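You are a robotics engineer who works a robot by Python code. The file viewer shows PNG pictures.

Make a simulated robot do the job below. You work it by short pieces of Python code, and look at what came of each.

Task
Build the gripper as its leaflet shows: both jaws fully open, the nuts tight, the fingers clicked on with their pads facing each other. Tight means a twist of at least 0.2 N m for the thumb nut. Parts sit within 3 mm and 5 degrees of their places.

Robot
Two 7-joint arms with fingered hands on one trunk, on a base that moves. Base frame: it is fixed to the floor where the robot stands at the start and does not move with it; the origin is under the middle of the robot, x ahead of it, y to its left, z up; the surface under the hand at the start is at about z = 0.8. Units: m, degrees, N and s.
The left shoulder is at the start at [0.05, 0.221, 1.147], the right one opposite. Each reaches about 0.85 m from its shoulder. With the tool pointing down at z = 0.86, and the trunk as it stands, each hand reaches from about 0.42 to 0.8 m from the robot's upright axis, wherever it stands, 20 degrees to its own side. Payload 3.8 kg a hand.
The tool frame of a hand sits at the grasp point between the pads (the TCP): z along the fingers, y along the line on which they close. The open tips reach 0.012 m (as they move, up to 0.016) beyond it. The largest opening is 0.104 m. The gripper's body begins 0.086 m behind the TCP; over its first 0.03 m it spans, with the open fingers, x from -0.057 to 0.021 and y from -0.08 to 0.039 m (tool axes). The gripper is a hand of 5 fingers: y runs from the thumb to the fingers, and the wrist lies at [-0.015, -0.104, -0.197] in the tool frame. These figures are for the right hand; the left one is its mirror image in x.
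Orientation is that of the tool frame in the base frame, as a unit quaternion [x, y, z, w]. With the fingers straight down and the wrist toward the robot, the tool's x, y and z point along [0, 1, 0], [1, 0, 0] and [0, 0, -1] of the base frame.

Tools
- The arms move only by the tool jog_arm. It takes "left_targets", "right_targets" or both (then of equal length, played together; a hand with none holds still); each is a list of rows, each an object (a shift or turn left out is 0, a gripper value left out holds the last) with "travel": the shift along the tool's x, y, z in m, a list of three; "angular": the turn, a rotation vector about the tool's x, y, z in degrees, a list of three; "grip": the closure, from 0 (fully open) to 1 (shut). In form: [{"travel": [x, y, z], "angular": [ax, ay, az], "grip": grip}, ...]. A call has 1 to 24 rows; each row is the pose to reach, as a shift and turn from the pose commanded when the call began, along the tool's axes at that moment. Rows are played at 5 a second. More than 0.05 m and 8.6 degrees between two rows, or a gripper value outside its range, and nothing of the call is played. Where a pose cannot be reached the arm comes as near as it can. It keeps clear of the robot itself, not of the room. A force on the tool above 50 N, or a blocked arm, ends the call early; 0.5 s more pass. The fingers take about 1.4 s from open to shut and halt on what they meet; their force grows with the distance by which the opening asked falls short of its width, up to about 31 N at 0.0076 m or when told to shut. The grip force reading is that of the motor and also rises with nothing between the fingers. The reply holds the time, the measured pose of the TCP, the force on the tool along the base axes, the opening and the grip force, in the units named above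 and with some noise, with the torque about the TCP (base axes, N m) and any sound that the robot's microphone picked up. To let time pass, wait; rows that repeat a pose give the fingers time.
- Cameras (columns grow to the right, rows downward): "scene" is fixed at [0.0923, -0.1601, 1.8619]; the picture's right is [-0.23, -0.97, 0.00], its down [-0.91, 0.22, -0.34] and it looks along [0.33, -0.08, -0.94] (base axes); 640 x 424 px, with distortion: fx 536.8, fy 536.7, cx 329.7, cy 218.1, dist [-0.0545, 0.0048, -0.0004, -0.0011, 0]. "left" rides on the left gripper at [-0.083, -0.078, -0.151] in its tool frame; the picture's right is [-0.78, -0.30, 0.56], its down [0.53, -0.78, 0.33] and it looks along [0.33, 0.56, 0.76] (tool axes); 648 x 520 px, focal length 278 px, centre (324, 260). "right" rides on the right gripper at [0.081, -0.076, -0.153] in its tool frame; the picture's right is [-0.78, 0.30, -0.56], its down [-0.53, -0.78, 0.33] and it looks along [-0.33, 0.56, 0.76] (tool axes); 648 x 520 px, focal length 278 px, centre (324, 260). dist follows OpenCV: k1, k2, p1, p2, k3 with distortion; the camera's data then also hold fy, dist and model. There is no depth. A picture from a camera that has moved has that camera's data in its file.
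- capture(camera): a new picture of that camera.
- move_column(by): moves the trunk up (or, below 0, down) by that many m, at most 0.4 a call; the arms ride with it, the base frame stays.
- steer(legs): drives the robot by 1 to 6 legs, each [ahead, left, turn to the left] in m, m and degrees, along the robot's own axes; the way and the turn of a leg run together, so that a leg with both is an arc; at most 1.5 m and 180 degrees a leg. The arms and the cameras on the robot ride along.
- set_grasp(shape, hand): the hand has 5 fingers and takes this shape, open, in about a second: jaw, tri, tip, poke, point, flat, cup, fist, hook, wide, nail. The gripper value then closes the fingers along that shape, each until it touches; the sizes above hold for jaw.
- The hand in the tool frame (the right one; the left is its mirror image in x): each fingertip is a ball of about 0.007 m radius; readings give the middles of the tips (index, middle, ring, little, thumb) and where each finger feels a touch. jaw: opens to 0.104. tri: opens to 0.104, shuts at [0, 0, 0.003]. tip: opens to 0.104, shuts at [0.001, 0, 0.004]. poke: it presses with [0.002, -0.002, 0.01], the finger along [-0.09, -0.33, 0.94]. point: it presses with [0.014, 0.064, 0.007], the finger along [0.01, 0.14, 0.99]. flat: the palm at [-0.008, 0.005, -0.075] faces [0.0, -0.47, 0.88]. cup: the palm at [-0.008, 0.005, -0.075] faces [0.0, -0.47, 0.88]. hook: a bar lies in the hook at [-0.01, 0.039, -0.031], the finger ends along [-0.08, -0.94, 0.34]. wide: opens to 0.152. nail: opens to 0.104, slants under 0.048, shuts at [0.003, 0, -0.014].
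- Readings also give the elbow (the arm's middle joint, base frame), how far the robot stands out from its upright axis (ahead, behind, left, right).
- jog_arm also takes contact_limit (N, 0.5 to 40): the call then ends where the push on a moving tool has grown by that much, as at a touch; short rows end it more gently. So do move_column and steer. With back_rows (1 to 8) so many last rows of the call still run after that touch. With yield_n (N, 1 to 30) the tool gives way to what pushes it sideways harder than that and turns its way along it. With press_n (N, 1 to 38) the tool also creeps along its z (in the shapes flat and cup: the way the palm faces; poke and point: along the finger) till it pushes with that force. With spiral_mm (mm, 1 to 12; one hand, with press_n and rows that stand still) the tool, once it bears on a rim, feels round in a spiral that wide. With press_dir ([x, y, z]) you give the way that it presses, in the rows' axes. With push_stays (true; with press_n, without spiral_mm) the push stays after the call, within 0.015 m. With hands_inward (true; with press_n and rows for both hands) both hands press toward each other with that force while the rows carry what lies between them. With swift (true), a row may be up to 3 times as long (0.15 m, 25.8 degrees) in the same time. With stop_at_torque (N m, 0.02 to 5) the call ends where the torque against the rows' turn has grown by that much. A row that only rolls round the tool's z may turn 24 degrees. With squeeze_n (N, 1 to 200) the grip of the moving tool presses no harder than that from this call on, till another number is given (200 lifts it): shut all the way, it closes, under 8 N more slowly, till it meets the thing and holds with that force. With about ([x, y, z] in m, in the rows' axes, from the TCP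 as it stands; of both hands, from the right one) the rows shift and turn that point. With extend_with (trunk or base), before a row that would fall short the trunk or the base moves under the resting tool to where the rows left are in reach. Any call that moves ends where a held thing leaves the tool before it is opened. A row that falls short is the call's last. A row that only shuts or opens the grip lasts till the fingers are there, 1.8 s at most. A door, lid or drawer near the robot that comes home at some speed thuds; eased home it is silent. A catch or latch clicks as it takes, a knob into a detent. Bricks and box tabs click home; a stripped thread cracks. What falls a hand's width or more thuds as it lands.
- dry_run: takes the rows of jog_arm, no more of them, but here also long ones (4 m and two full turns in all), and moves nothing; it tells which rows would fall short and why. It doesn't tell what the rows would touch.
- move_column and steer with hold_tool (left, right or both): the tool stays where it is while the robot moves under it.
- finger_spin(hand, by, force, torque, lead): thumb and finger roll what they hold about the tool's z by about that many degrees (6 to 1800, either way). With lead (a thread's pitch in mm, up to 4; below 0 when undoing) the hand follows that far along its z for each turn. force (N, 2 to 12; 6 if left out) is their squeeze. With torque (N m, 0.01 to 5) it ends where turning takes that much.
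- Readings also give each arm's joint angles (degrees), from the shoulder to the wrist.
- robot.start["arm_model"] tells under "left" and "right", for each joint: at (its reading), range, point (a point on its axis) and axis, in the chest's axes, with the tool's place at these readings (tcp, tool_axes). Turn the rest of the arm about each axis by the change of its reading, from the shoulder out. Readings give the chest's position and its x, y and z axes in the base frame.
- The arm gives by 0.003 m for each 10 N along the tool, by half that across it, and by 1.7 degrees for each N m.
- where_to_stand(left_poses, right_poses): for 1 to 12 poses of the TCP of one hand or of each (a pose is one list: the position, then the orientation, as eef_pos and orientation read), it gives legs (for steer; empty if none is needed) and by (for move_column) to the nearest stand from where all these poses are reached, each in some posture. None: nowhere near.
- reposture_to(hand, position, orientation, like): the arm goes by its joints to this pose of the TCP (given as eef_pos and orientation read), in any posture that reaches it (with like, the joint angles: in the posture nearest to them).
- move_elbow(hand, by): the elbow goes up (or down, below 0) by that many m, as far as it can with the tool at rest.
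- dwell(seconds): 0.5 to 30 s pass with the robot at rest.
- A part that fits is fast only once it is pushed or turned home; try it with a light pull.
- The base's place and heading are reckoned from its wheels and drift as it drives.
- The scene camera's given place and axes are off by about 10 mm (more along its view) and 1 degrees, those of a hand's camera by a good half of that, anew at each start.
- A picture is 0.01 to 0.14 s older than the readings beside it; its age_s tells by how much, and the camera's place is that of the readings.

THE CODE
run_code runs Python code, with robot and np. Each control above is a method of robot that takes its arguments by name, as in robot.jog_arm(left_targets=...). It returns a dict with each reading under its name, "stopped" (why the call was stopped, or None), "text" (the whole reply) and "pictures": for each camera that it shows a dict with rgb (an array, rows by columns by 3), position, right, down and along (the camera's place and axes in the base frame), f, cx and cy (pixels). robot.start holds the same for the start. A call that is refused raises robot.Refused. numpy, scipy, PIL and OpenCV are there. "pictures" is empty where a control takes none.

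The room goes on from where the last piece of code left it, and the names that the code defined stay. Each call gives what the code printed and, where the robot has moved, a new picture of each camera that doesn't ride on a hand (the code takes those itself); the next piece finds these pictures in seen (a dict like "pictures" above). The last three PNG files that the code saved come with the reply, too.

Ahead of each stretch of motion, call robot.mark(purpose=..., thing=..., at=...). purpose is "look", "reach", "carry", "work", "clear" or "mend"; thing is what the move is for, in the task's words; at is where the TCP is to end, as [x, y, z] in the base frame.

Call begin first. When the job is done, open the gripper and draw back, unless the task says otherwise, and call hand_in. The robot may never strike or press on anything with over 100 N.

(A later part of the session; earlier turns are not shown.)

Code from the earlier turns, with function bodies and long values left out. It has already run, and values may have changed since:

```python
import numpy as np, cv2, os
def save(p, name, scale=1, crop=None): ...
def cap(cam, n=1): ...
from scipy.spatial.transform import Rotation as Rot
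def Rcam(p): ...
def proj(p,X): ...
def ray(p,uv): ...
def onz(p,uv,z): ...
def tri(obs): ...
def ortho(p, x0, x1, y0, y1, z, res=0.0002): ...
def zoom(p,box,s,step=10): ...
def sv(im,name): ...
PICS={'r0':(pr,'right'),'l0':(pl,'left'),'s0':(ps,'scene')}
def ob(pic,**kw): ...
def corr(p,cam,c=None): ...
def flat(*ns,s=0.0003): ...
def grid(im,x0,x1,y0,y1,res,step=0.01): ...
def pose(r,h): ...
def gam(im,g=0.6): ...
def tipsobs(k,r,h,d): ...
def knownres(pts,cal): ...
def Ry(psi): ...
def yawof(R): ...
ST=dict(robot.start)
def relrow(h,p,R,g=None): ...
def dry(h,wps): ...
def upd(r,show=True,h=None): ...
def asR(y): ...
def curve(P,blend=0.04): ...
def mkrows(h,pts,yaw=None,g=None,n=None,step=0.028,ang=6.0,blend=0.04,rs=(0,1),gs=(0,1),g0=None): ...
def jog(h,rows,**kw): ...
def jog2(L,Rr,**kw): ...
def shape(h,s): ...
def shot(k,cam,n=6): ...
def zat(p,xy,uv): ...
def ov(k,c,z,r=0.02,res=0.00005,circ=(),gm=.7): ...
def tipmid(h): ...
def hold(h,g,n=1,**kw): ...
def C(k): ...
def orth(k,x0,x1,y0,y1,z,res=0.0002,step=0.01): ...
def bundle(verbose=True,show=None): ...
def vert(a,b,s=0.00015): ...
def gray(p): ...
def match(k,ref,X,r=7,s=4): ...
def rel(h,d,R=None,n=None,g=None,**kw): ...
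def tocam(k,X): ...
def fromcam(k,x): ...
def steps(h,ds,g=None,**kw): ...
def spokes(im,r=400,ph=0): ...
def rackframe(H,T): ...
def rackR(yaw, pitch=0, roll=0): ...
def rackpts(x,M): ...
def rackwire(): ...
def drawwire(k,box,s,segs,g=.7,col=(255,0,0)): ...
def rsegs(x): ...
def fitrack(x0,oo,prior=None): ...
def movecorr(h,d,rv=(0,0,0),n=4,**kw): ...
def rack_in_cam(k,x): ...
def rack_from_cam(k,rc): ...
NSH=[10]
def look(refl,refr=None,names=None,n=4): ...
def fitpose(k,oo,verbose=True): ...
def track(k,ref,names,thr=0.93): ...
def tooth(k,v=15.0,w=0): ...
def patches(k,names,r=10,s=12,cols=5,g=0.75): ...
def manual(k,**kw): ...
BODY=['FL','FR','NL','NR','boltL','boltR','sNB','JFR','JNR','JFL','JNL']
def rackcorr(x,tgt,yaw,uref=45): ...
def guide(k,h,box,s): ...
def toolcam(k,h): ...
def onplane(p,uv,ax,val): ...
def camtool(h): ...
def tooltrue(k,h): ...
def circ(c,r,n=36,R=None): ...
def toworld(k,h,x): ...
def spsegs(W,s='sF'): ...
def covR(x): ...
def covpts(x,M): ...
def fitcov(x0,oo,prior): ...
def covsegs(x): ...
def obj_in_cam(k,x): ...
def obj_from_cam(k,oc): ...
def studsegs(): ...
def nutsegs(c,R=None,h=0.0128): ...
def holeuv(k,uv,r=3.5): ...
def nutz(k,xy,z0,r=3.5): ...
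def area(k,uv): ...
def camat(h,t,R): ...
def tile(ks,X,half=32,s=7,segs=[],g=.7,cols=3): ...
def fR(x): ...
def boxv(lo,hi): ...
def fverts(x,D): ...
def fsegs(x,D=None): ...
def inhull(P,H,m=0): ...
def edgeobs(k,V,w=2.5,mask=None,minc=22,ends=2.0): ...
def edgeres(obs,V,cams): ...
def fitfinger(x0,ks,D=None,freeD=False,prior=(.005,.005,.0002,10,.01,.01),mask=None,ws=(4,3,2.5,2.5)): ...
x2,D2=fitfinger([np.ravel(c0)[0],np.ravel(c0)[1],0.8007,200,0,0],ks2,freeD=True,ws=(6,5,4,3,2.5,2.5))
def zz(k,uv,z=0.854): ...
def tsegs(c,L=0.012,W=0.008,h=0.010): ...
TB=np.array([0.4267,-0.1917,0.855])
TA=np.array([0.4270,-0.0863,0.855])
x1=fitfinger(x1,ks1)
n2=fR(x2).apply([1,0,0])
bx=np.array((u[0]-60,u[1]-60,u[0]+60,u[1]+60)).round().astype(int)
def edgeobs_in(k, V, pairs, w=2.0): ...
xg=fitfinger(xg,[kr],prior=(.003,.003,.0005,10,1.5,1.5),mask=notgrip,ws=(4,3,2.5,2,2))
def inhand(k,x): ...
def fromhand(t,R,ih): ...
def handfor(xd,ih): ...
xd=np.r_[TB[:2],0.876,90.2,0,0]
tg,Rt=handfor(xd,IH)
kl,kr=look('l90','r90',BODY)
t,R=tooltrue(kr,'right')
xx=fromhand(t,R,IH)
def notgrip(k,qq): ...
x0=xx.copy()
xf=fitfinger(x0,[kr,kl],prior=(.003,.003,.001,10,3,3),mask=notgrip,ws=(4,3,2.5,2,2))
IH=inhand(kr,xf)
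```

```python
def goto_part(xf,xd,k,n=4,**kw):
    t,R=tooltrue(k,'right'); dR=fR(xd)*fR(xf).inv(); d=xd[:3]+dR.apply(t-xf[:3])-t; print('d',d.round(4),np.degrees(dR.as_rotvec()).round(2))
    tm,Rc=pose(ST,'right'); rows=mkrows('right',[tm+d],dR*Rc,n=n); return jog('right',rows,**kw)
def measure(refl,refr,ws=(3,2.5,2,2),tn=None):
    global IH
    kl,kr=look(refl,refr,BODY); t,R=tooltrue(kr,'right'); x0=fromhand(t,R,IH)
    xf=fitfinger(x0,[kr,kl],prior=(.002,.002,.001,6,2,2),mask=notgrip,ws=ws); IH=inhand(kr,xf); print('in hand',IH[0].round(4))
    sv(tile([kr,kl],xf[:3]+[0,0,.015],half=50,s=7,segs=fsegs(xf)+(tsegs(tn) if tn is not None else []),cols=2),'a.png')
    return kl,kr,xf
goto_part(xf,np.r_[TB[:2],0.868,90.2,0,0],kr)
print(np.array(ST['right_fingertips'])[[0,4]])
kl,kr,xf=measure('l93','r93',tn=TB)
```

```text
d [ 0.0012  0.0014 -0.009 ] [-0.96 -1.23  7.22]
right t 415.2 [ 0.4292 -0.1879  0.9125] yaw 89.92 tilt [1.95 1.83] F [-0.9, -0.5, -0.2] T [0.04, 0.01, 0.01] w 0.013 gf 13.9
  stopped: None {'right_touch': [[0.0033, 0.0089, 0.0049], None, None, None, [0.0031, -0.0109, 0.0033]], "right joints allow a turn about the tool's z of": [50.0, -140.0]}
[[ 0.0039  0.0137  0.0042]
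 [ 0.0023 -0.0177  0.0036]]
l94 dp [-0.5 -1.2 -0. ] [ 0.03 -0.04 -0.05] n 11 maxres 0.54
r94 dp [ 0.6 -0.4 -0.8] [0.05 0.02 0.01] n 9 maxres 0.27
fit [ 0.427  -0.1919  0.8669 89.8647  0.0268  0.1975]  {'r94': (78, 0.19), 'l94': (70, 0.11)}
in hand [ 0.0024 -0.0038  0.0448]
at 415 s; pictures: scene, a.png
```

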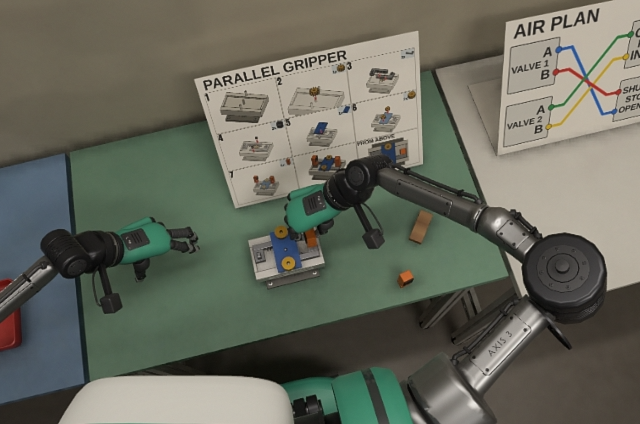

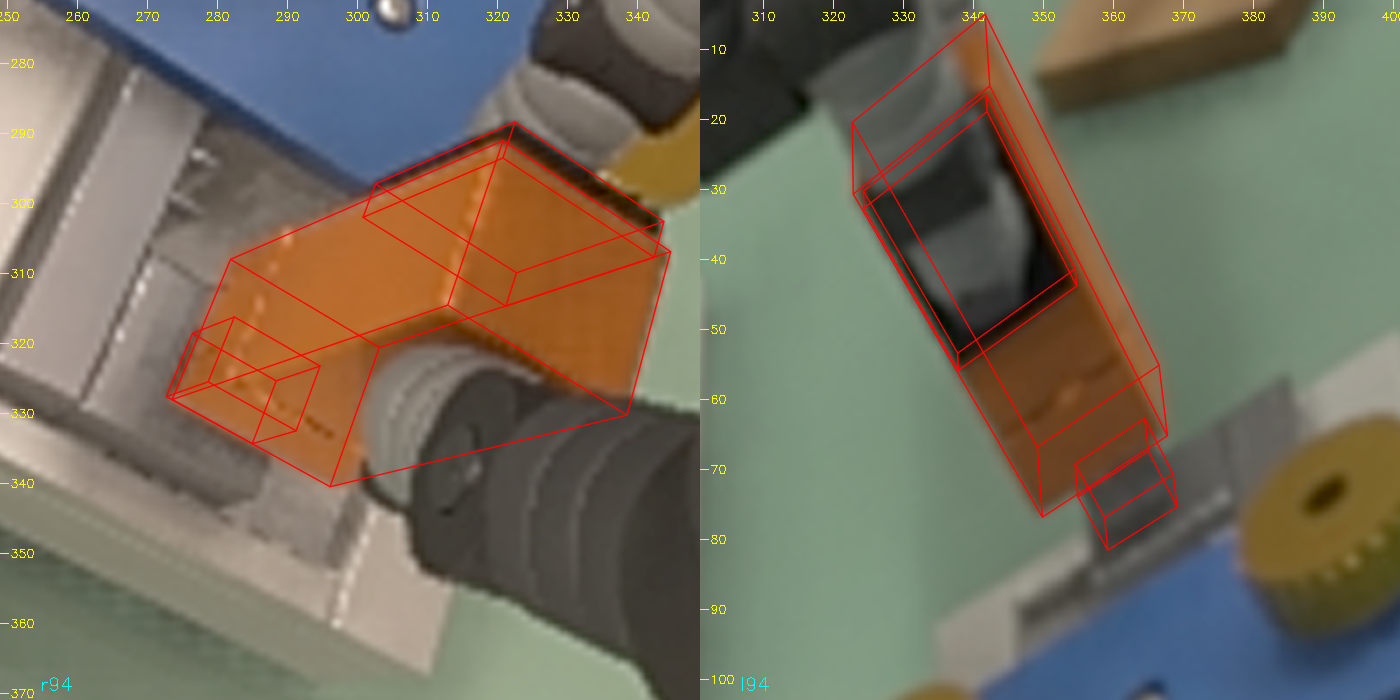

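```python
d=np.array([-0.0002,0.0002,0])
steps('right',[d+[0,0,-z] for z in(0.002,0.004,0.006,0.008,0.010,0.0115,0.013)],contact_limit=5)
print(np.array(ST['right_fingertips'])[[0,4]],ST['right_touch'])
kl,kr,xf=measure(kl,kr,tn=TB)
```

```text
right t 417.0 [ 0.429  -0.1879  0.8998] yaw 89.92 tilt [1.95 1.94] F [-0.1, -0.4, 2.8] T [0.0, 0.0, 0.0] w 0.013 gf 14.2
  stopped: None {'right_touch': [[0.0032, 0.0089, 0.0047], None, None, None, [0.0035, -0.0109, 0.0029]], "right joints allow a turn about the tool's z of": [50.0, -140.0]}
[[ 0.0033  0.0124  0.0057]
 [ 0.0023 -0.0177  0.0036]] [[0.0032, 0.0089, 0.0047], None, None, None, [0.0035, -0.0109, 0.0029]]
l95 dp [-0.6 -1.1 -0. ] [ 0.02 -0.04 -0.04] n 10 maxres 0.17
r95 dp [-0.2  0.3 -0.3] [-0.02 -0.02  0.03] n 7 maxres 0.31
fit [ 0.4267 -0.1911  0.8551 89.7816 -0.3146  0.3089]  {'r95': (80, 0.14), 'l95': (70, 0.1)}
in hand [ 0.0026 -0.0041  0.0444]
at 417 s; pictures: scene, a.png
```

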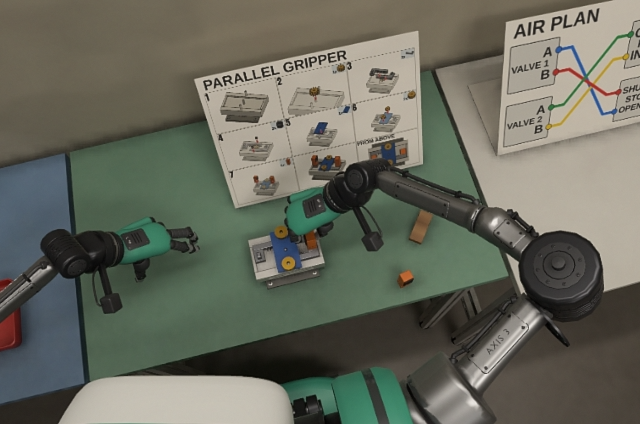

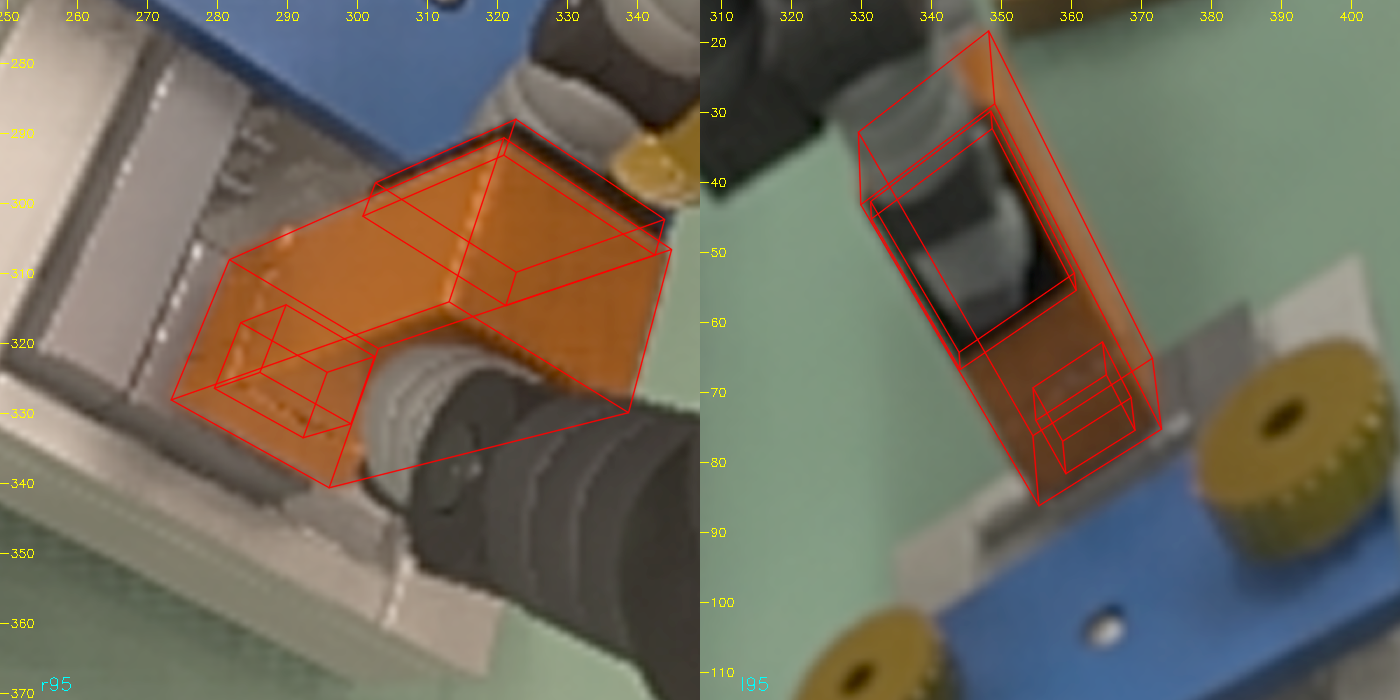

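```python
robot.mark(purpose='work',thing='first finger',at=[0.429,-0.188,0.898])
r=steps('right',[[0,0,-z] for z in(0.0002,0.0006,0.0012,0.002,0.003,0.004,0.005,0.006,0.007)],g=1.0,contact_limit=13,squeeze_n=25)
print(np.array(ST['right_fingertips'])[[0,4]],ST['right_touch'],r.get('heard'))
kl,kr,xf=measure(kl,kr,tn=TB)
```

```text
right t 419.0 [ 0.427  -0.1887  0.8976] yaw 90.03 tilt [2.18 1.72] F [-0.8, -1.1, 13.5] T [-0.09, 0.05, 0.04] w 0.0119 gf 25.2
  stopped: None {'right_touch': [[0.0006, 0.0088, 0.0044], None, None, None, [0.003, -0.0106, 0.0034]], "right joints allow a turn about the tool's z of": [50.0, -140.0], 'heard': 'snap'}
[[ 0.0002  0.0133  0.0041]
 [ 0.0029 -0.0157  0.0033]] [[0.0006, 0.0088, 0.0044], None, None, None, [0.003, -0.0106, 0.0034]] snap
l96 dp [ 0.3 -1.9  0.2] [0.04 0.04 0.07] n 10 maxres 0.35
r96 dp [-0.6  0.6 -1.1] [-0.03 -0.03  0.01] n 9 maxres 0.43
fit [ 0.4266 -0.1915  0.8551 87.073  -0.7678  0.0601]  {'r96': (67, 0.19), 'l96': (71, 0.15)}
in hand [ 0.002  -0.0045  0.0428]
at 419 s; pictures: scene, a.png
```

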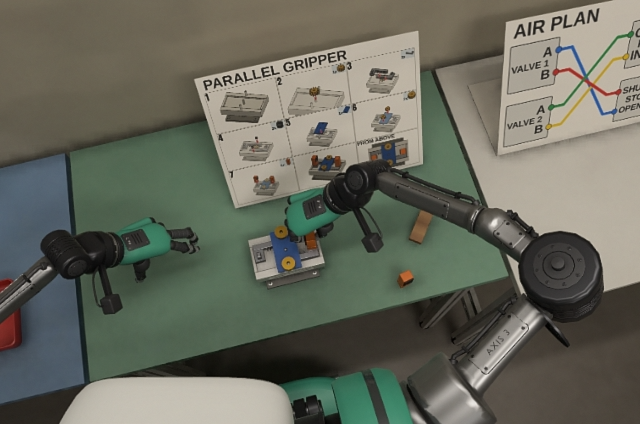

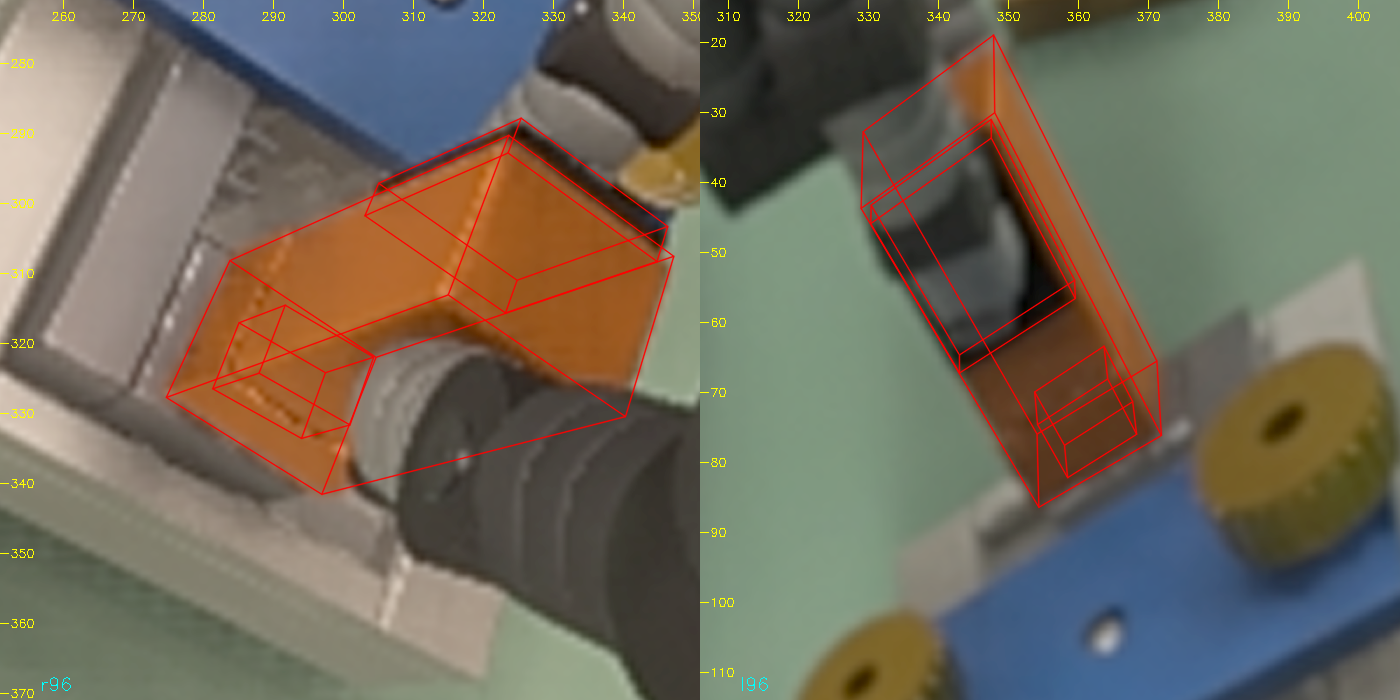

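```python
r=steps('right',[[0,0,z] for z in(0.002,0.0045,0.0068,0.0083,0.0083,0.0083)],g=1.0,squeeze_n=14)
print(np.array(ST['right_fingertips'])[[0,4]],ST['right_touch'],r.get('heard'),r.get('right_mean force'))
kl,kr,xf=measure(kl,kr,tn=TB)
```

```text
right t 420.4 [ 0.4284 -0.1877  0.9004] yaw 89.80 tilt [1.84 1.83] F [1.0, 1.1, -2.5] T [0.01, -0.02, -0.09] w 0.0132 gf 14.0
  stopped: None {'left_mean force': [0.04, 0.21, -0.42], 'right_mean force': [-0.14, 1.24, -2.25], 'right_touch': [[0.0035, 0.0096, 0.0045], None, None, None, [0.0024, -0.0113, 0.0034]], "right joints allow a turn about the tool's z of": [50.0, -140.0]}
[[ 0.0023  0.0133  0.0051]
 [ 0.0023 -0.0168  0.0027]] [[0.0035, 0.0096, 0.0045], None, None, None, [0.0024, -0.0113, 0.0034]] None [-0.14, 1.24, -2.25]
l97 dp [ 0.6 -0.5 -0.2] [0.1  0.09 0.04] n 11 maxres 0.77
r97 dp [ 0.2  0.  -0.2] [ 0.01 -0.01 -0.02] n 8 maxres 0.32
fit [ 0.4277 -0.1913  0.8561 88.5408 -0.4061 -2.6332]  {'r97': (66, 0.11), 'l97': (67, 0.1)}
in hand [ 0.0009 -0.0043  0.0441]
at 420 s; pictures: scene, a.png
```

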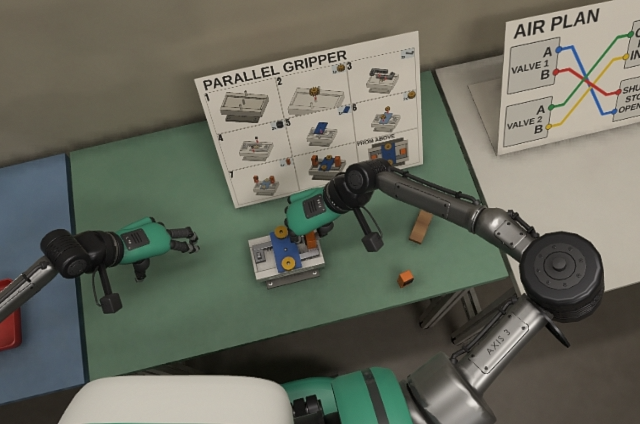

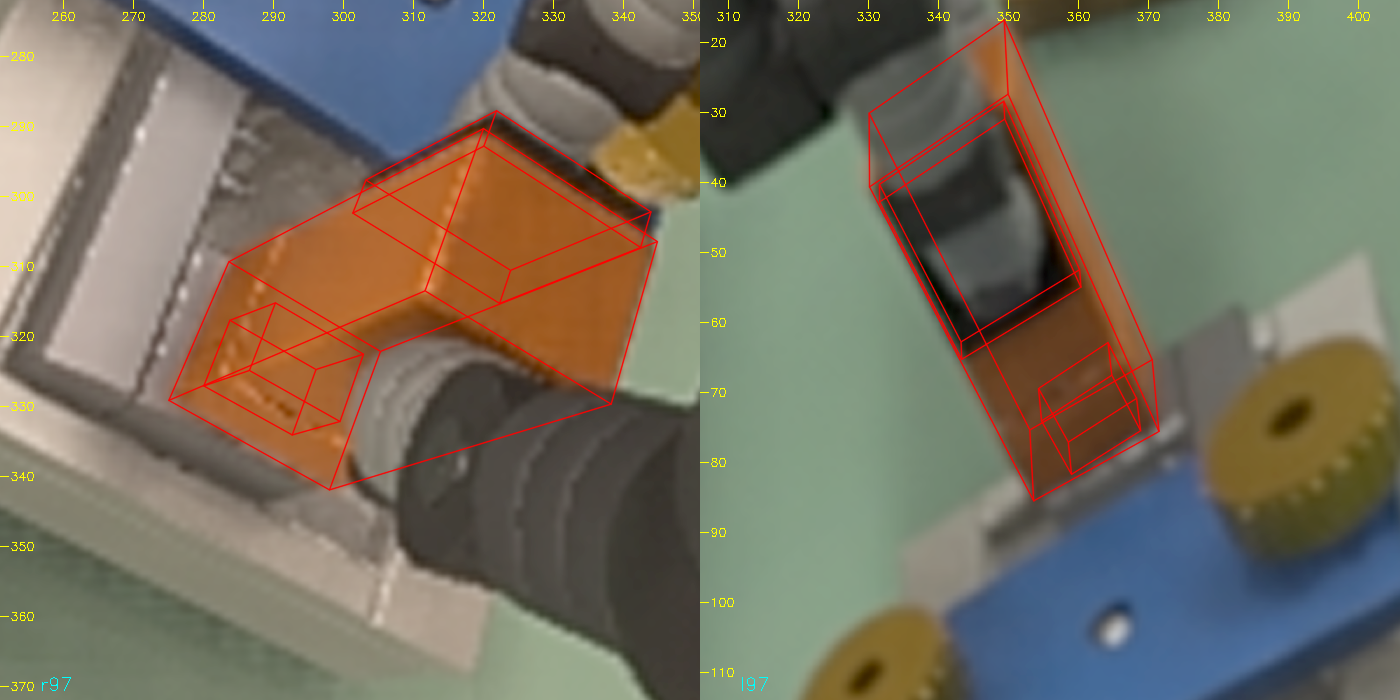

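```python
robot.mark(purpose='clear',thing='first finger',at=[0.428,-0.189,0.935])
steps('right',[[0,-0.0003,-0.0015],[0,-0.0003,-0.0015],[0,-0.0003,0.002]],g=[0.85,0.68,0.6])
ps=x2[3]-180; g2=x2[:3]+0.0015*n2+Ry(ps).apply([0.0003,0.0006,0]); g2[2]=0.8458; print(g2,ps)
robot.mark(purpose='reach',thing='second finger',at=g2.tolist())
t,R=pose(ST,'right')
hv=g2+[0,0,0.03]
jog('right',mkrows('right',[t+[0,0,0.045],np.array([0.335,-0.33,0.925]),g2+[0,0,0.055],hv],ps,n=21,g=0.58,blend=0.025,rs=(0.15,0.85)))
kl,kr=look('l90',None,BODY); shot(kr,'right',4)
t,R=tooltrue(kr,'right'); print(t)
xx=fitfinger(x2,[kr],prior=(.003,.003,.0005,3,.01,.01),ws=(5,4,3,2.5)); print(R.inv().apply(xx[:3]+0.0015*n2+[0,0,0.0416]-t))
xB1=fitfinger(np.r_[TB,90.2,0,0],[kl],prior=(.001,.001,.0005,4,2,2))
sv(np.hstack([tile([kr],xx[:3]+[0,0,.026],half=50,s=7,segs=fsegs(xx),cols=1),tile([kl],TB+[0,0,.02],half=50,s=7,segs=fsegs(np.r_[TB,90.2,0,0]),cols=1)]),'a.png'); save(PICS[kr][0],'b.png',1.5)
```

```text
right t 422.2 [ 0.4287 -0.1898  0.9034] yaw 89.92 tilt [1.83 1.95] F [-0.5, -1.2, 0.6] T [0.01, 0.01, 0.01] w 0.0381 gf 0.0
  stopped: None {"right joints allow a turn about the tool's z of": [50.0, -140.0]}
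[ 0.3178 -0.3551  0.8458] 11.039563807485422
right t 425.9 [ 0.3384 -0.3284  0.9223] yaw 20.87 tilt [0.29 0.22] F [0.6, 0.6, 0.2] T [-0.02, -0.01, -0.01] w 0.0404 gf 0.1
  stopped: None {'right hand out of reach, approached as far as the arm can': 'row 16 (row 16: joint 4 at its end (1 is at the shoulder); short by 0.007 m and 3.0 degrees)', "right joints allow a turn about the tool's z of": [0.0, -200.0]}
l98 dp [ 0.5 -0.8 -0.2] [0.01 0.11 0.01] n 10 maxres 0.66
[ 0.3374 -0.3275  0.9224]
fit [  0.3182  -0.3551   0.8016 190.8214  -0.0098  -0.0019]  {'r98': (70, 0.11)}
[-0.0187 -0.0298  0.0789]
fit [ 0.4285 -0.1924  0.8549 88.7644 -2.4068  0.1648]  {'l98': (78, 0.06)}
at 426 s; pictures: scene, a.png, b.png
```

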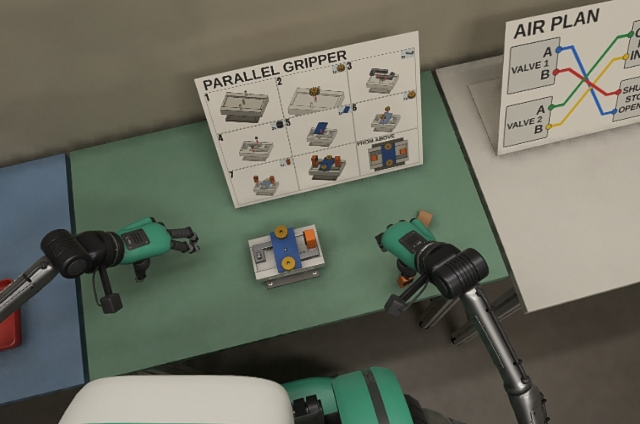

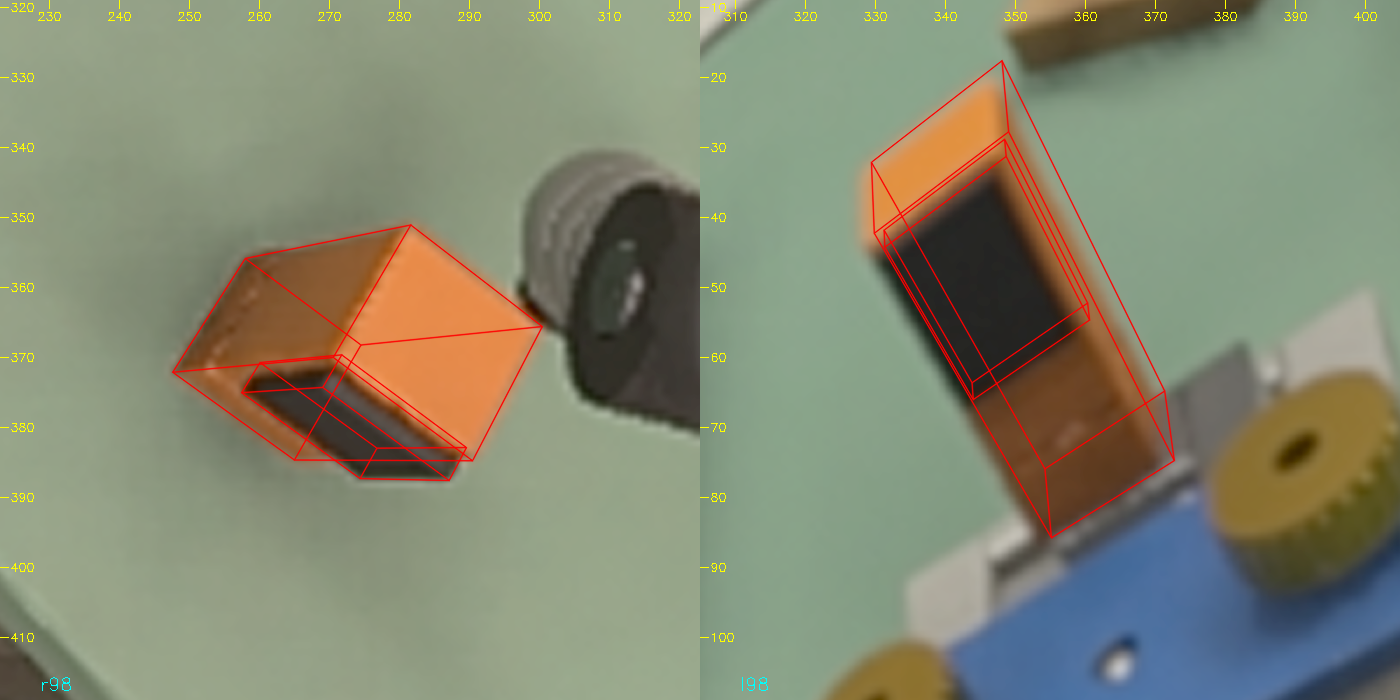

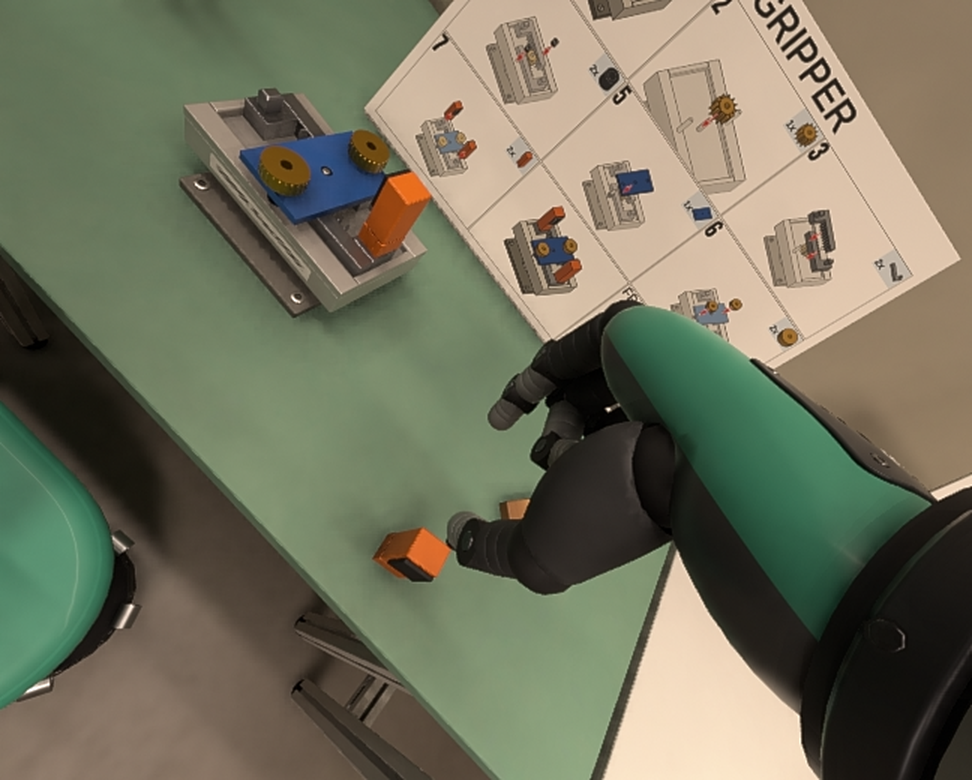

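```python
print(dry('right',[(g2+[0,0,0.04],ps),(g2,ps)]))
print(dry('right',[(g2,ps),(g2+[0,0,0.05],ps)]))
print(robot.where_to_stand(right_poses=[list(map(float,p_))+Ry(y_).as_quat().tolist() for p_,y_ in[(g2,ps),(g2+[0,0,0.05],ps),(TA+[0,0,0.09],90),(TA+[0,0,0.045],90)]])['text'])
track('r98','r93',BODY)
sv(patches('r98',BODY),'b.png'); sv(patches('l98',BODY),'c.png')
xB1=fitfinger(np.r_[TB,90.2,0,0],['l98','r98'],prior=(.002,.002,.001,4,2,2))
sv(tile(['r98','l98'],TB+[0,0,.02],half=50,s=7,segs=fsegs(xB1),cols=2),'a.png')
```

```text
{'stopped': None, 'text': 'right hand would fall short: row 1 (row 1: joint 4 at its end (1 is at the shoulder); short by 0.037 m and 8.0 degrees; another posture of the arm reaches the last pose; with extend_with the robot looks for a place from which the rows are in reach)\nright fingertips at the last pose, as now bent (base frame): [[0.344, -0.349, 0.842], [0.314, -0.364, 0.894], [0.315, -0.38, 0.902], [0.315, -0.392, 0.908], [0.288, -0.36, 0.843]]', 'right hand would fall short': 'row 1 (row 1: joint 4 at its end (1 is at the shoulder); short by 0.037 m and 8.0 degrees; another posture of the arm reaches the last pose; with extend_with the robot looks for a place from which the rows are in reach)', 'right fingertips at the last pose, as now bent (base frame)': [[0.344, -0.349, 0.842], [0.314, -0.364, 0.894], [0.315, -0.38, 0.902], [0.315, -0.392, 0.908], [0.288, -0.36, 0.843]], 'pictures': {}}
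{'stopped': None, 'text': 'right hand would fall short: row 2 (row 2: joint 4 at its end (1 is at the shoulder); short by 0.028 m and 0.0 degrees; the last pose is in reach with the trunk moved by 0.05 m; with extend_with the robot looks for a place from which the rows are in reach)\nright fingertips at the last pose, as now bent (base frame): [[0.344, -0.349, 0.892], [0.314, -0.364, 0.944], [0.314, -0.38, 0.952], [0.315, -0.392, 0.958], [0.288, -0.36, 0.893]]', 'right hand would fall short': 'row 2 (row 2: joint 4 at its end (1 is at the shoulder); short by 0.028 m and 0.0 degrees; the last pose is in reach with the trunk moved by 0.05 m; with extend_with the robot looks for a place from which the rows are in reach)', 'right fingertips at the last pose, as now bent (base frame)': [[0.344, -0.349, 0.892], [0.314, -0.364, 0.944], [0.314, -0.38, 0.952], [0.315, -0.392, 0.958], [0.288, -0.36, 0.893]], 'pictures': {}}
legs: []
by: 0.1
r98 dp [ 0.2  0.4 -0.8] [ 0.02 -0.03 -0.03] n 3 maxres 0.17
fit [ 0.428  -0.1908  0.8545 90.5209  1.9823  1.0633]  {'l98': (79, 0.14), 'r98': (85, 0.49)}
at 426 s; pictures: scene, b.png, c.png, a.png
```

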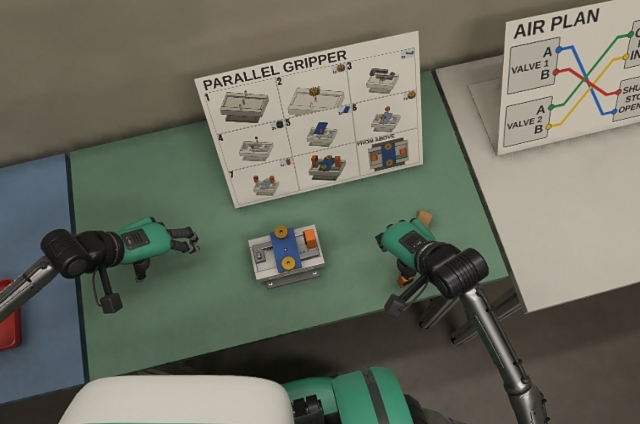

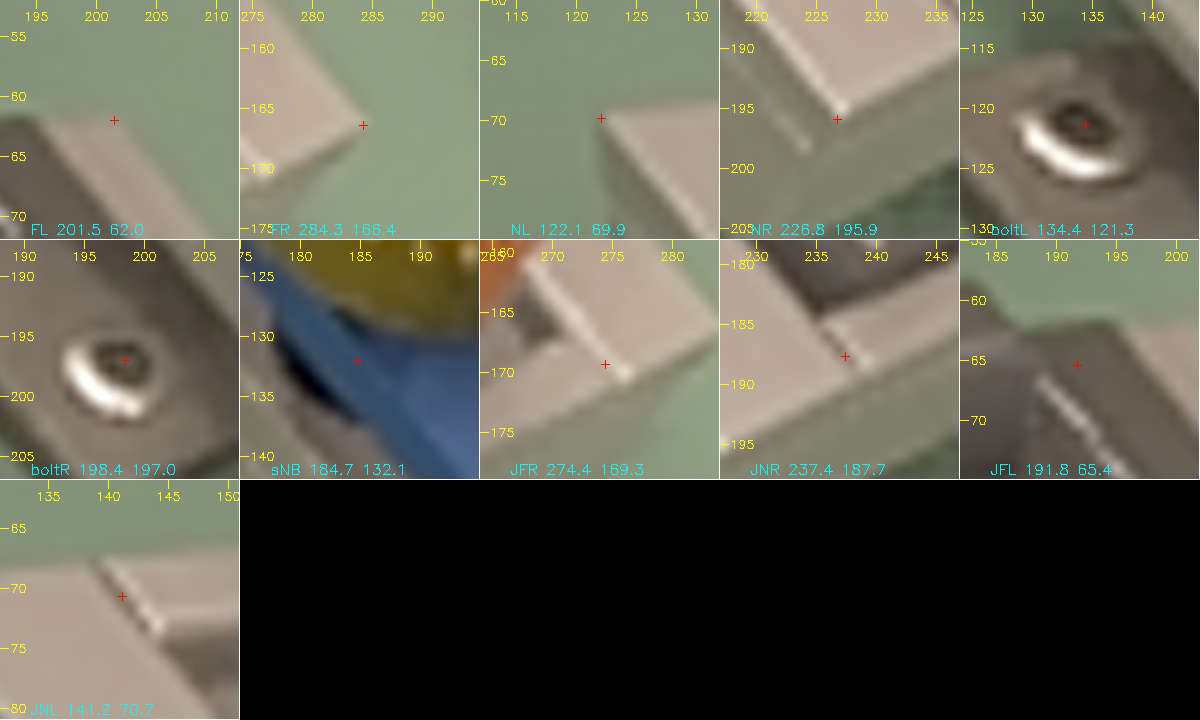

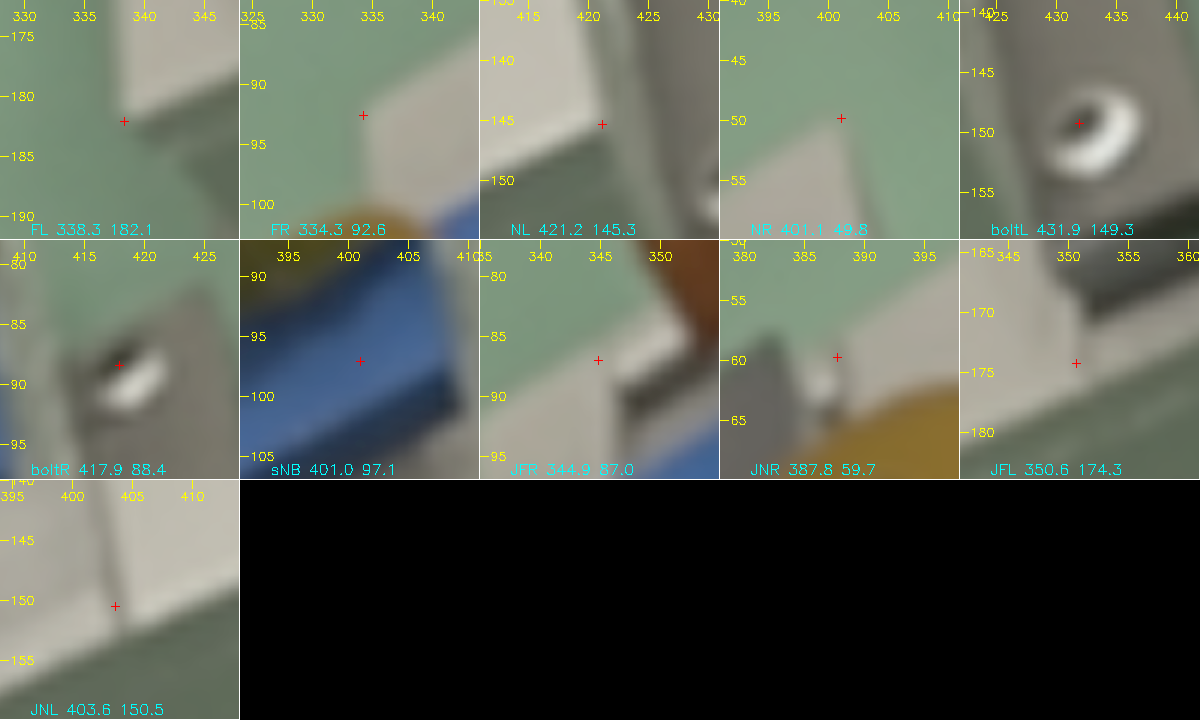

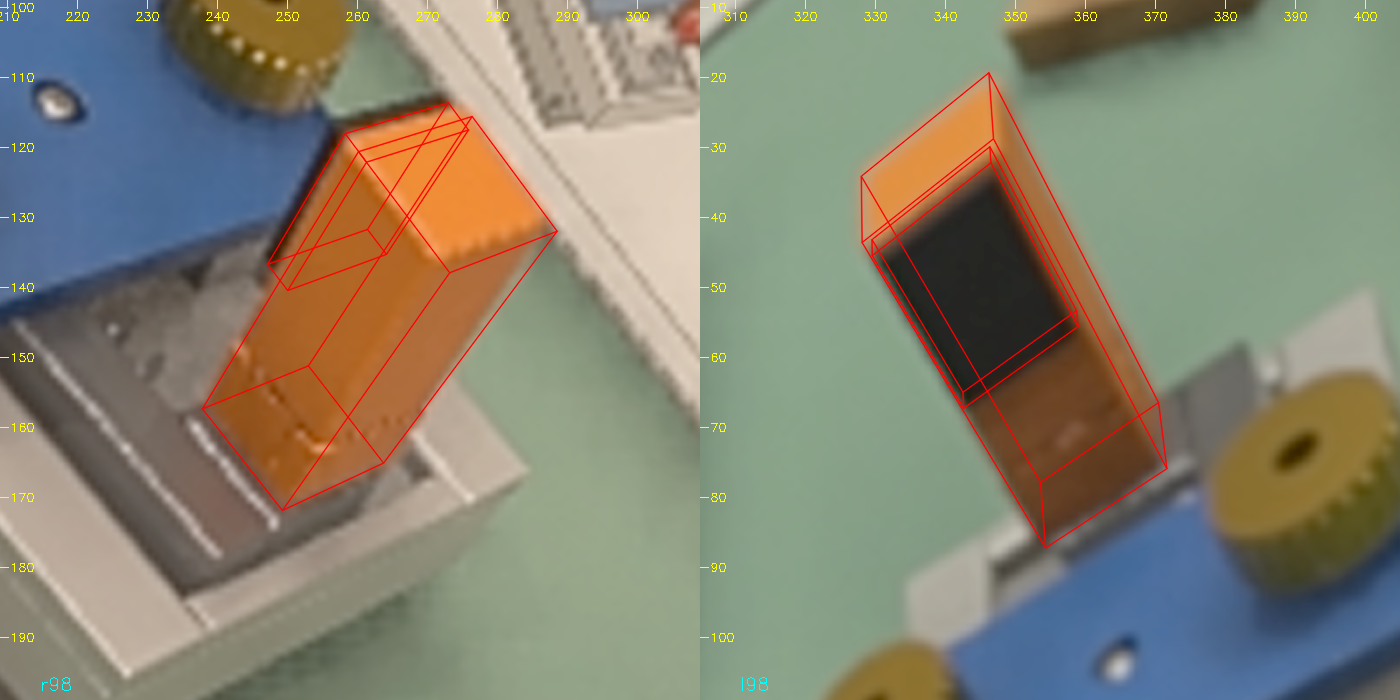

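```python
robot.mark(purpose='reach',thing='second finger',at=g2.tolist())
upd(robot.move_column(by=0.10,hold_tool='both'))
print(dry('right',[(g2+[0,0,0.04],ps),(g2,ps),(g2+[0,0,0.05],ps),(np.array([0.345,-0.29,0.935]),40),(np.array([0.38,-0.18,0.945]),70),(TA+[0,0,0.07],90),(TA+[0,0,0.045],90)])['text'])
```

```text
left t 428.2 [0.4498 0.0839 0.8909] yaw -70.08 tilt [-0.25  0.07] F [0.2, -0.8, 0.2] T [-0.03, 0.01, 0.04] w 0.101 gf 0.1
right t 428.2 [ 0.337  -0.326   0.9204] yaw 21.03 tilt [0.32 0.06] F [0.7, 0.7, 0.1] T [-0.02, 0.0, -0.02] w 0.0404 gf 0.1
every row is in reach
right fingertips at the last pose, as now bent (base frame): [[0.428, -0.06, 0.897], [0.437, -0.092, 0.949], [0.453, -0.095, 0.957], [0.465, -0.097, 0.963], [0.428, -0.117, 0.898]]
at 428 s; pictures: scene
```

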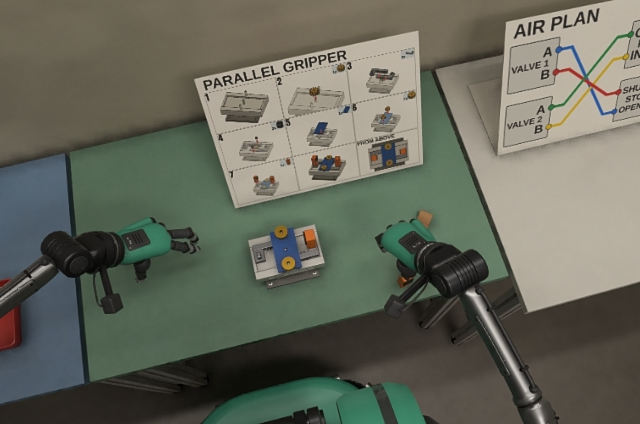

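```python
hv=g2+[0,0,0.022]
jog('right',mkrows('right',[g2+[0,0,0.05],hv],ps,n=7,g=0.6,blend=0.025,rs=(0,0.7)))
NSH[0]+=1; kr='r%d'%NSH[0]; shot(kr,'right',4)
t,R=tooltrue(kr,'right'); print(t)
def notthumb(k,qq): return not(PICS[k][1]=='right' and qq[0]>295 and qq[1]>335)
xx=fitfinger(x2,[kr],prior=(.003,.003,.0007,3,.01,.01),ws=(5,4,3,2.5),mask=notthumb); off=R.inv().apply(xx[:3]+0.0015*n2+[0,0,0.0416]-t); print(off)
sv(tile([kr],xx[:3]+[0,0,.026],half=55,s=7,segs=fsegs(xx),cols=1),'a.png')
```

```text
right t 430.0 [ 0.3172 -0.3564  0.8691] yaw 10.87 tilt [ 0.25 -0.06] F [-0.5, -0.3, 0.6] T [-0.02, -0.02, 0.01] w 0.0404 gf 0.0
  stopped: None {"right joints allow a turn about the tool's z of": [110.0, -200.0]}
[ 0.317  -0.3559  0.8685]
fit [  0.317   -0.3544   0.8008 190.8421  -0.0105  -0.0022]  {'r99': (79, 0.11)}
[ 0.0016 -0.0013  0.0261]
at 430 s; pictures: scene, a.png
```

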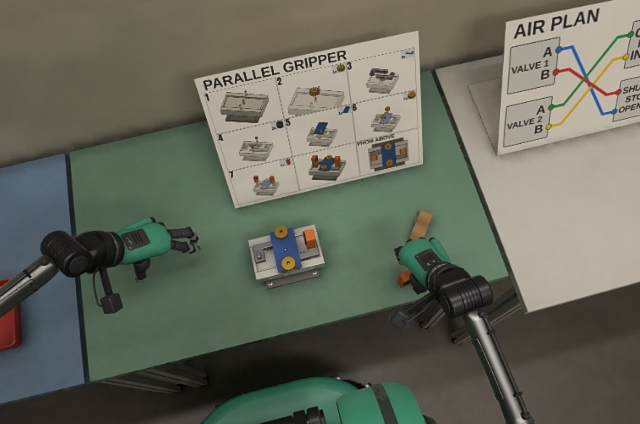

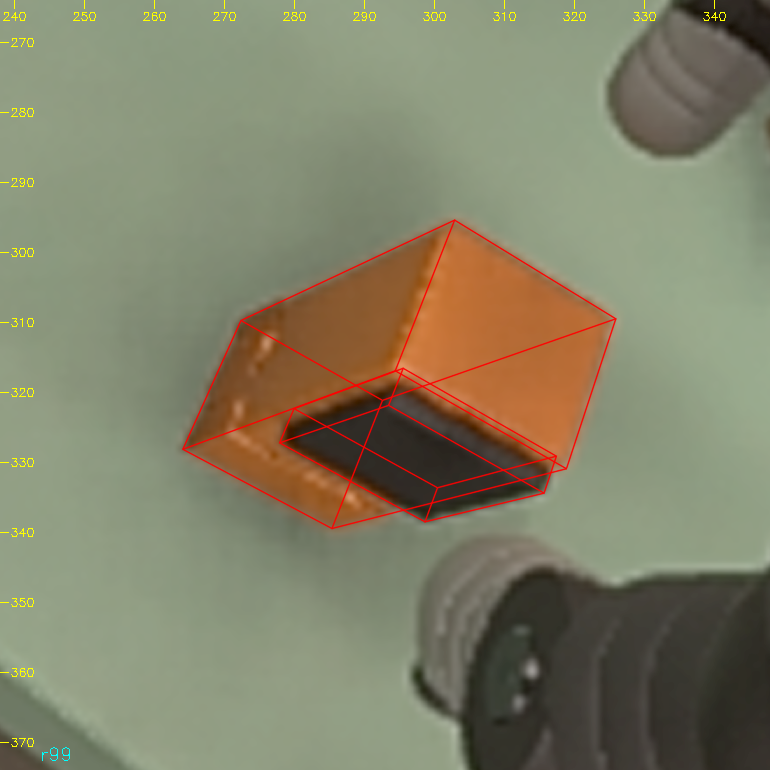

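```python
d=off-np.array([-0.0002,-0.0008,0.0034]); print(d)
jog('right',[{'travel':(d*[min(1,2*f),min(1,2*f),f]).tolist(),'grip':g} for f,g in zip([0.15,0.45,0.8,1.0],[0.6,0.63,0.68,0.72])])
hold('right',1.0,squeeze_n=14)
print(ST['right_touch'],np.array(ST['right_fingertips'])[[0,4]])
NSH[0]+=1; kr='r%d'%NSH[0]; shot(kr,'right',4)
def notgrip(k,qq):
    if PICS[k][1]=='right':
        if 298<qq[0]<345 and qq[1]>326: return False   # thumb
    return True
xg=fitfinger(xx,[kr],prior=(.003,.003,.0007,10,1.5,1.5),mask=notgrip,ws=(5,4,3,2.5,2,2))
IH=inhand(kr,xg); print(IH[0])
sv(tile([kr],xg[:3]+[0,0,.026],half=55,s=7,segs=fsegs(xg),cols=1),'a.png')
```

```text
[ 0.0018 -0.0005  0.0227]
right t 431.2 [ 0.3169 -0.355   0.8477] yaw 11.03 tilt [ 0.25 -0.06] F [0.0, -1.0, -0.4] T [-0.01, 0.01, -0.02] w 0.0301 gf 0.0
  stopped: None {"right joints allow a turn about the tool's z of": [90.0, -200.0]}
right t 432.4 [ 0.3168 -0.3551  0.8477] yaw 10.87 tilt [ 0.25 -0.06] F [-0.5, 0.5, -0.2] T [0.0, 0.02, 0.01] w 0.019 gf 13.4
  stopped: None {'left_mean force': [0.08, -0.11, 0.07], 'right_mean force': [0.02, 0.12, 0.18], 'right_touch': [[0.0017, 0.0088, 0.0033], None, None, None, [-0.0003, -0.0125, 0.0028]], "right joints allow a turn about the tool's z of": [90.0, -200.0]}
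[[0.0017, 0.0088, 0.0033], None, None, None, [-0.0003, -0.0125, 0.0028]] [[ 0.001   0.013   0.0034]
 [ 0.     -0.0171  0.0024]]
fit [  0.3168  -0.3545   0.8007 192.6362   0.7763  -0.5578]  {'r100': (82, 0.1)}
[0.0004 0.0004 0.0463]
at 432 s; pictures: scene, a.png
```

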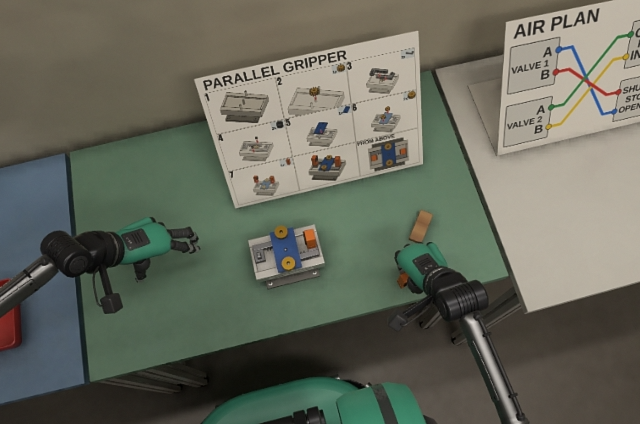

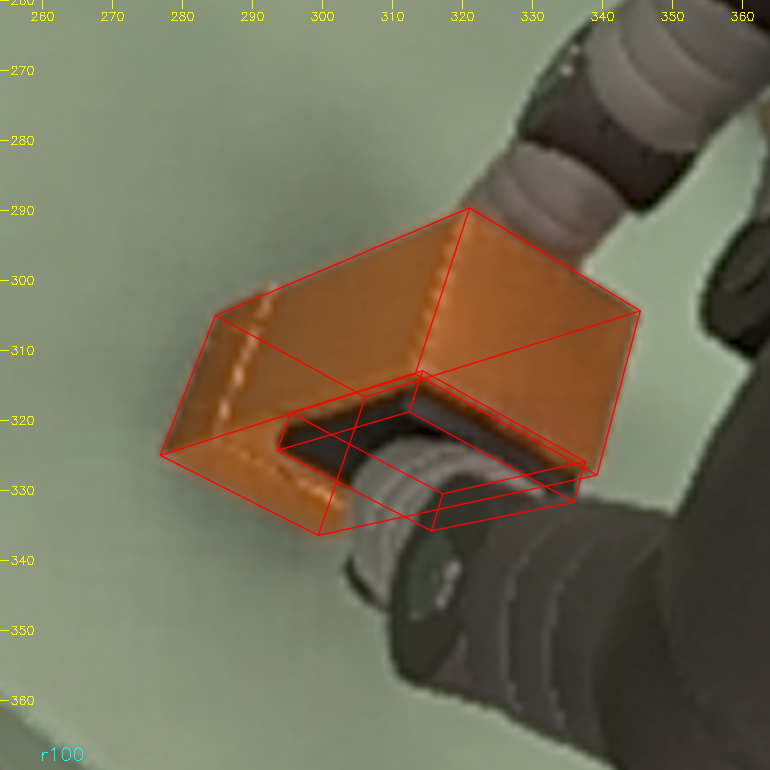

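```python
NSH[0]+=1; kl='l%d'%NSH[0]; shot(kl,'left',4); track(kl,'l98',BODY)
m=match(kl,'l90',TA+[0,0,0.006]); print('tenon A shift px',m)
xd=np.r_[TA[:2],0.876,270.2,0,0]
tg,Rt=handfor(xd,IH); print(tg,yawof(Rt),np.degrees(Rt.apply([0,0,1])[:2]))
robot.mark(purpose='carry',thing='second finger',at=(tg-[0,0,0.02]).tolist())
t,R=pose(ST,'right')
rows=mkrows('right',[t+[0,0,0.05],np.array([0.345,-0.29,0.935]),np.array([0.378,-0.17,0.947]),tg+[-0.008,-0.006,0.02],tg],Rt,n=22,rs=(0.12,0.85),blend=0.03)
print(robot.dry_run(right_targets=rows)['text'][:200])
jog('right',rows)
print(ST['right_touch'],np.array(ST['right_fingertips'])[[0,4]])
kl,kr=look(kl,'r93',BODY)
t,R=tooltrue(kr,'right'); xx=fromhand(t,R,IH); print(xx)
sv(tile([kr,kl],xx[:3]+[0,0,.015],half=55,s=6,segs=fsegs(xx)+tsegs(TA),cols=2),'a.png'); sv(patches(kr,BODY),'b.png'); save(PICS[kr][0],'c.png',1.5)
```

```text
l101 dp [-0.6 -2.  -0.2] [ 0.04 -0.01  0.03] n 11 maxres 0.59
tenon A shift px (array([367.8051, 142.7681]), np.float32(0.99372095), array([ 0.0951, -0.0053]))
[ 0.4268 -0.0863  0.9223] 88.50457480536369 [ 0.7425 -0.607 ]
every row is in reach
right fingertips at the last pose, as now bent (base frame): [[0.427, -0.073, 0.918], [0.435, -0.09, 0.97], [0.452, -0.093, 0.979], [0.463, -0.094, 0.985], [0.427, -0.103, 0.919]
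right t 437.2 [ 0.4286 -0.0849  0.9196] yaw 88.51 tilt [ 0.33 -0.81] F [-0.5, -0.2, -1.3] T [0.0, 0.0, 0.0] w 0.0184 gf 13.3
  stopped: None {'right_touch': [[0.0009, 0.0094, 0.0041], None, None, None, [0.0005, -0.0114, 0.0023]], "right joints allow a turn about the tool's z of": [150.0, -150.0]}
[[0.0009, 0.0094, 0.0041], None, None, None, [0.0005, -0.0114, 0.0023]] [[ 0.0015  0.0129  0.004 ]
 [ 0.001  -0.017   0.0018]]
l102 dp [-0.3 -1.9 -0.1] [ 0.05 -0.05 -0.01] n 9 maxres 0.38
r102 dp [-0.6  0.  -1. ] [-0.03 -0.14 -0.01] n 4 maxres 0.56
[  0.4272  -0.0858   0.8742 -89.777   -0.2898   0.4699]
at 437 s; pictures: scene, a.png, b.png, c.png
```

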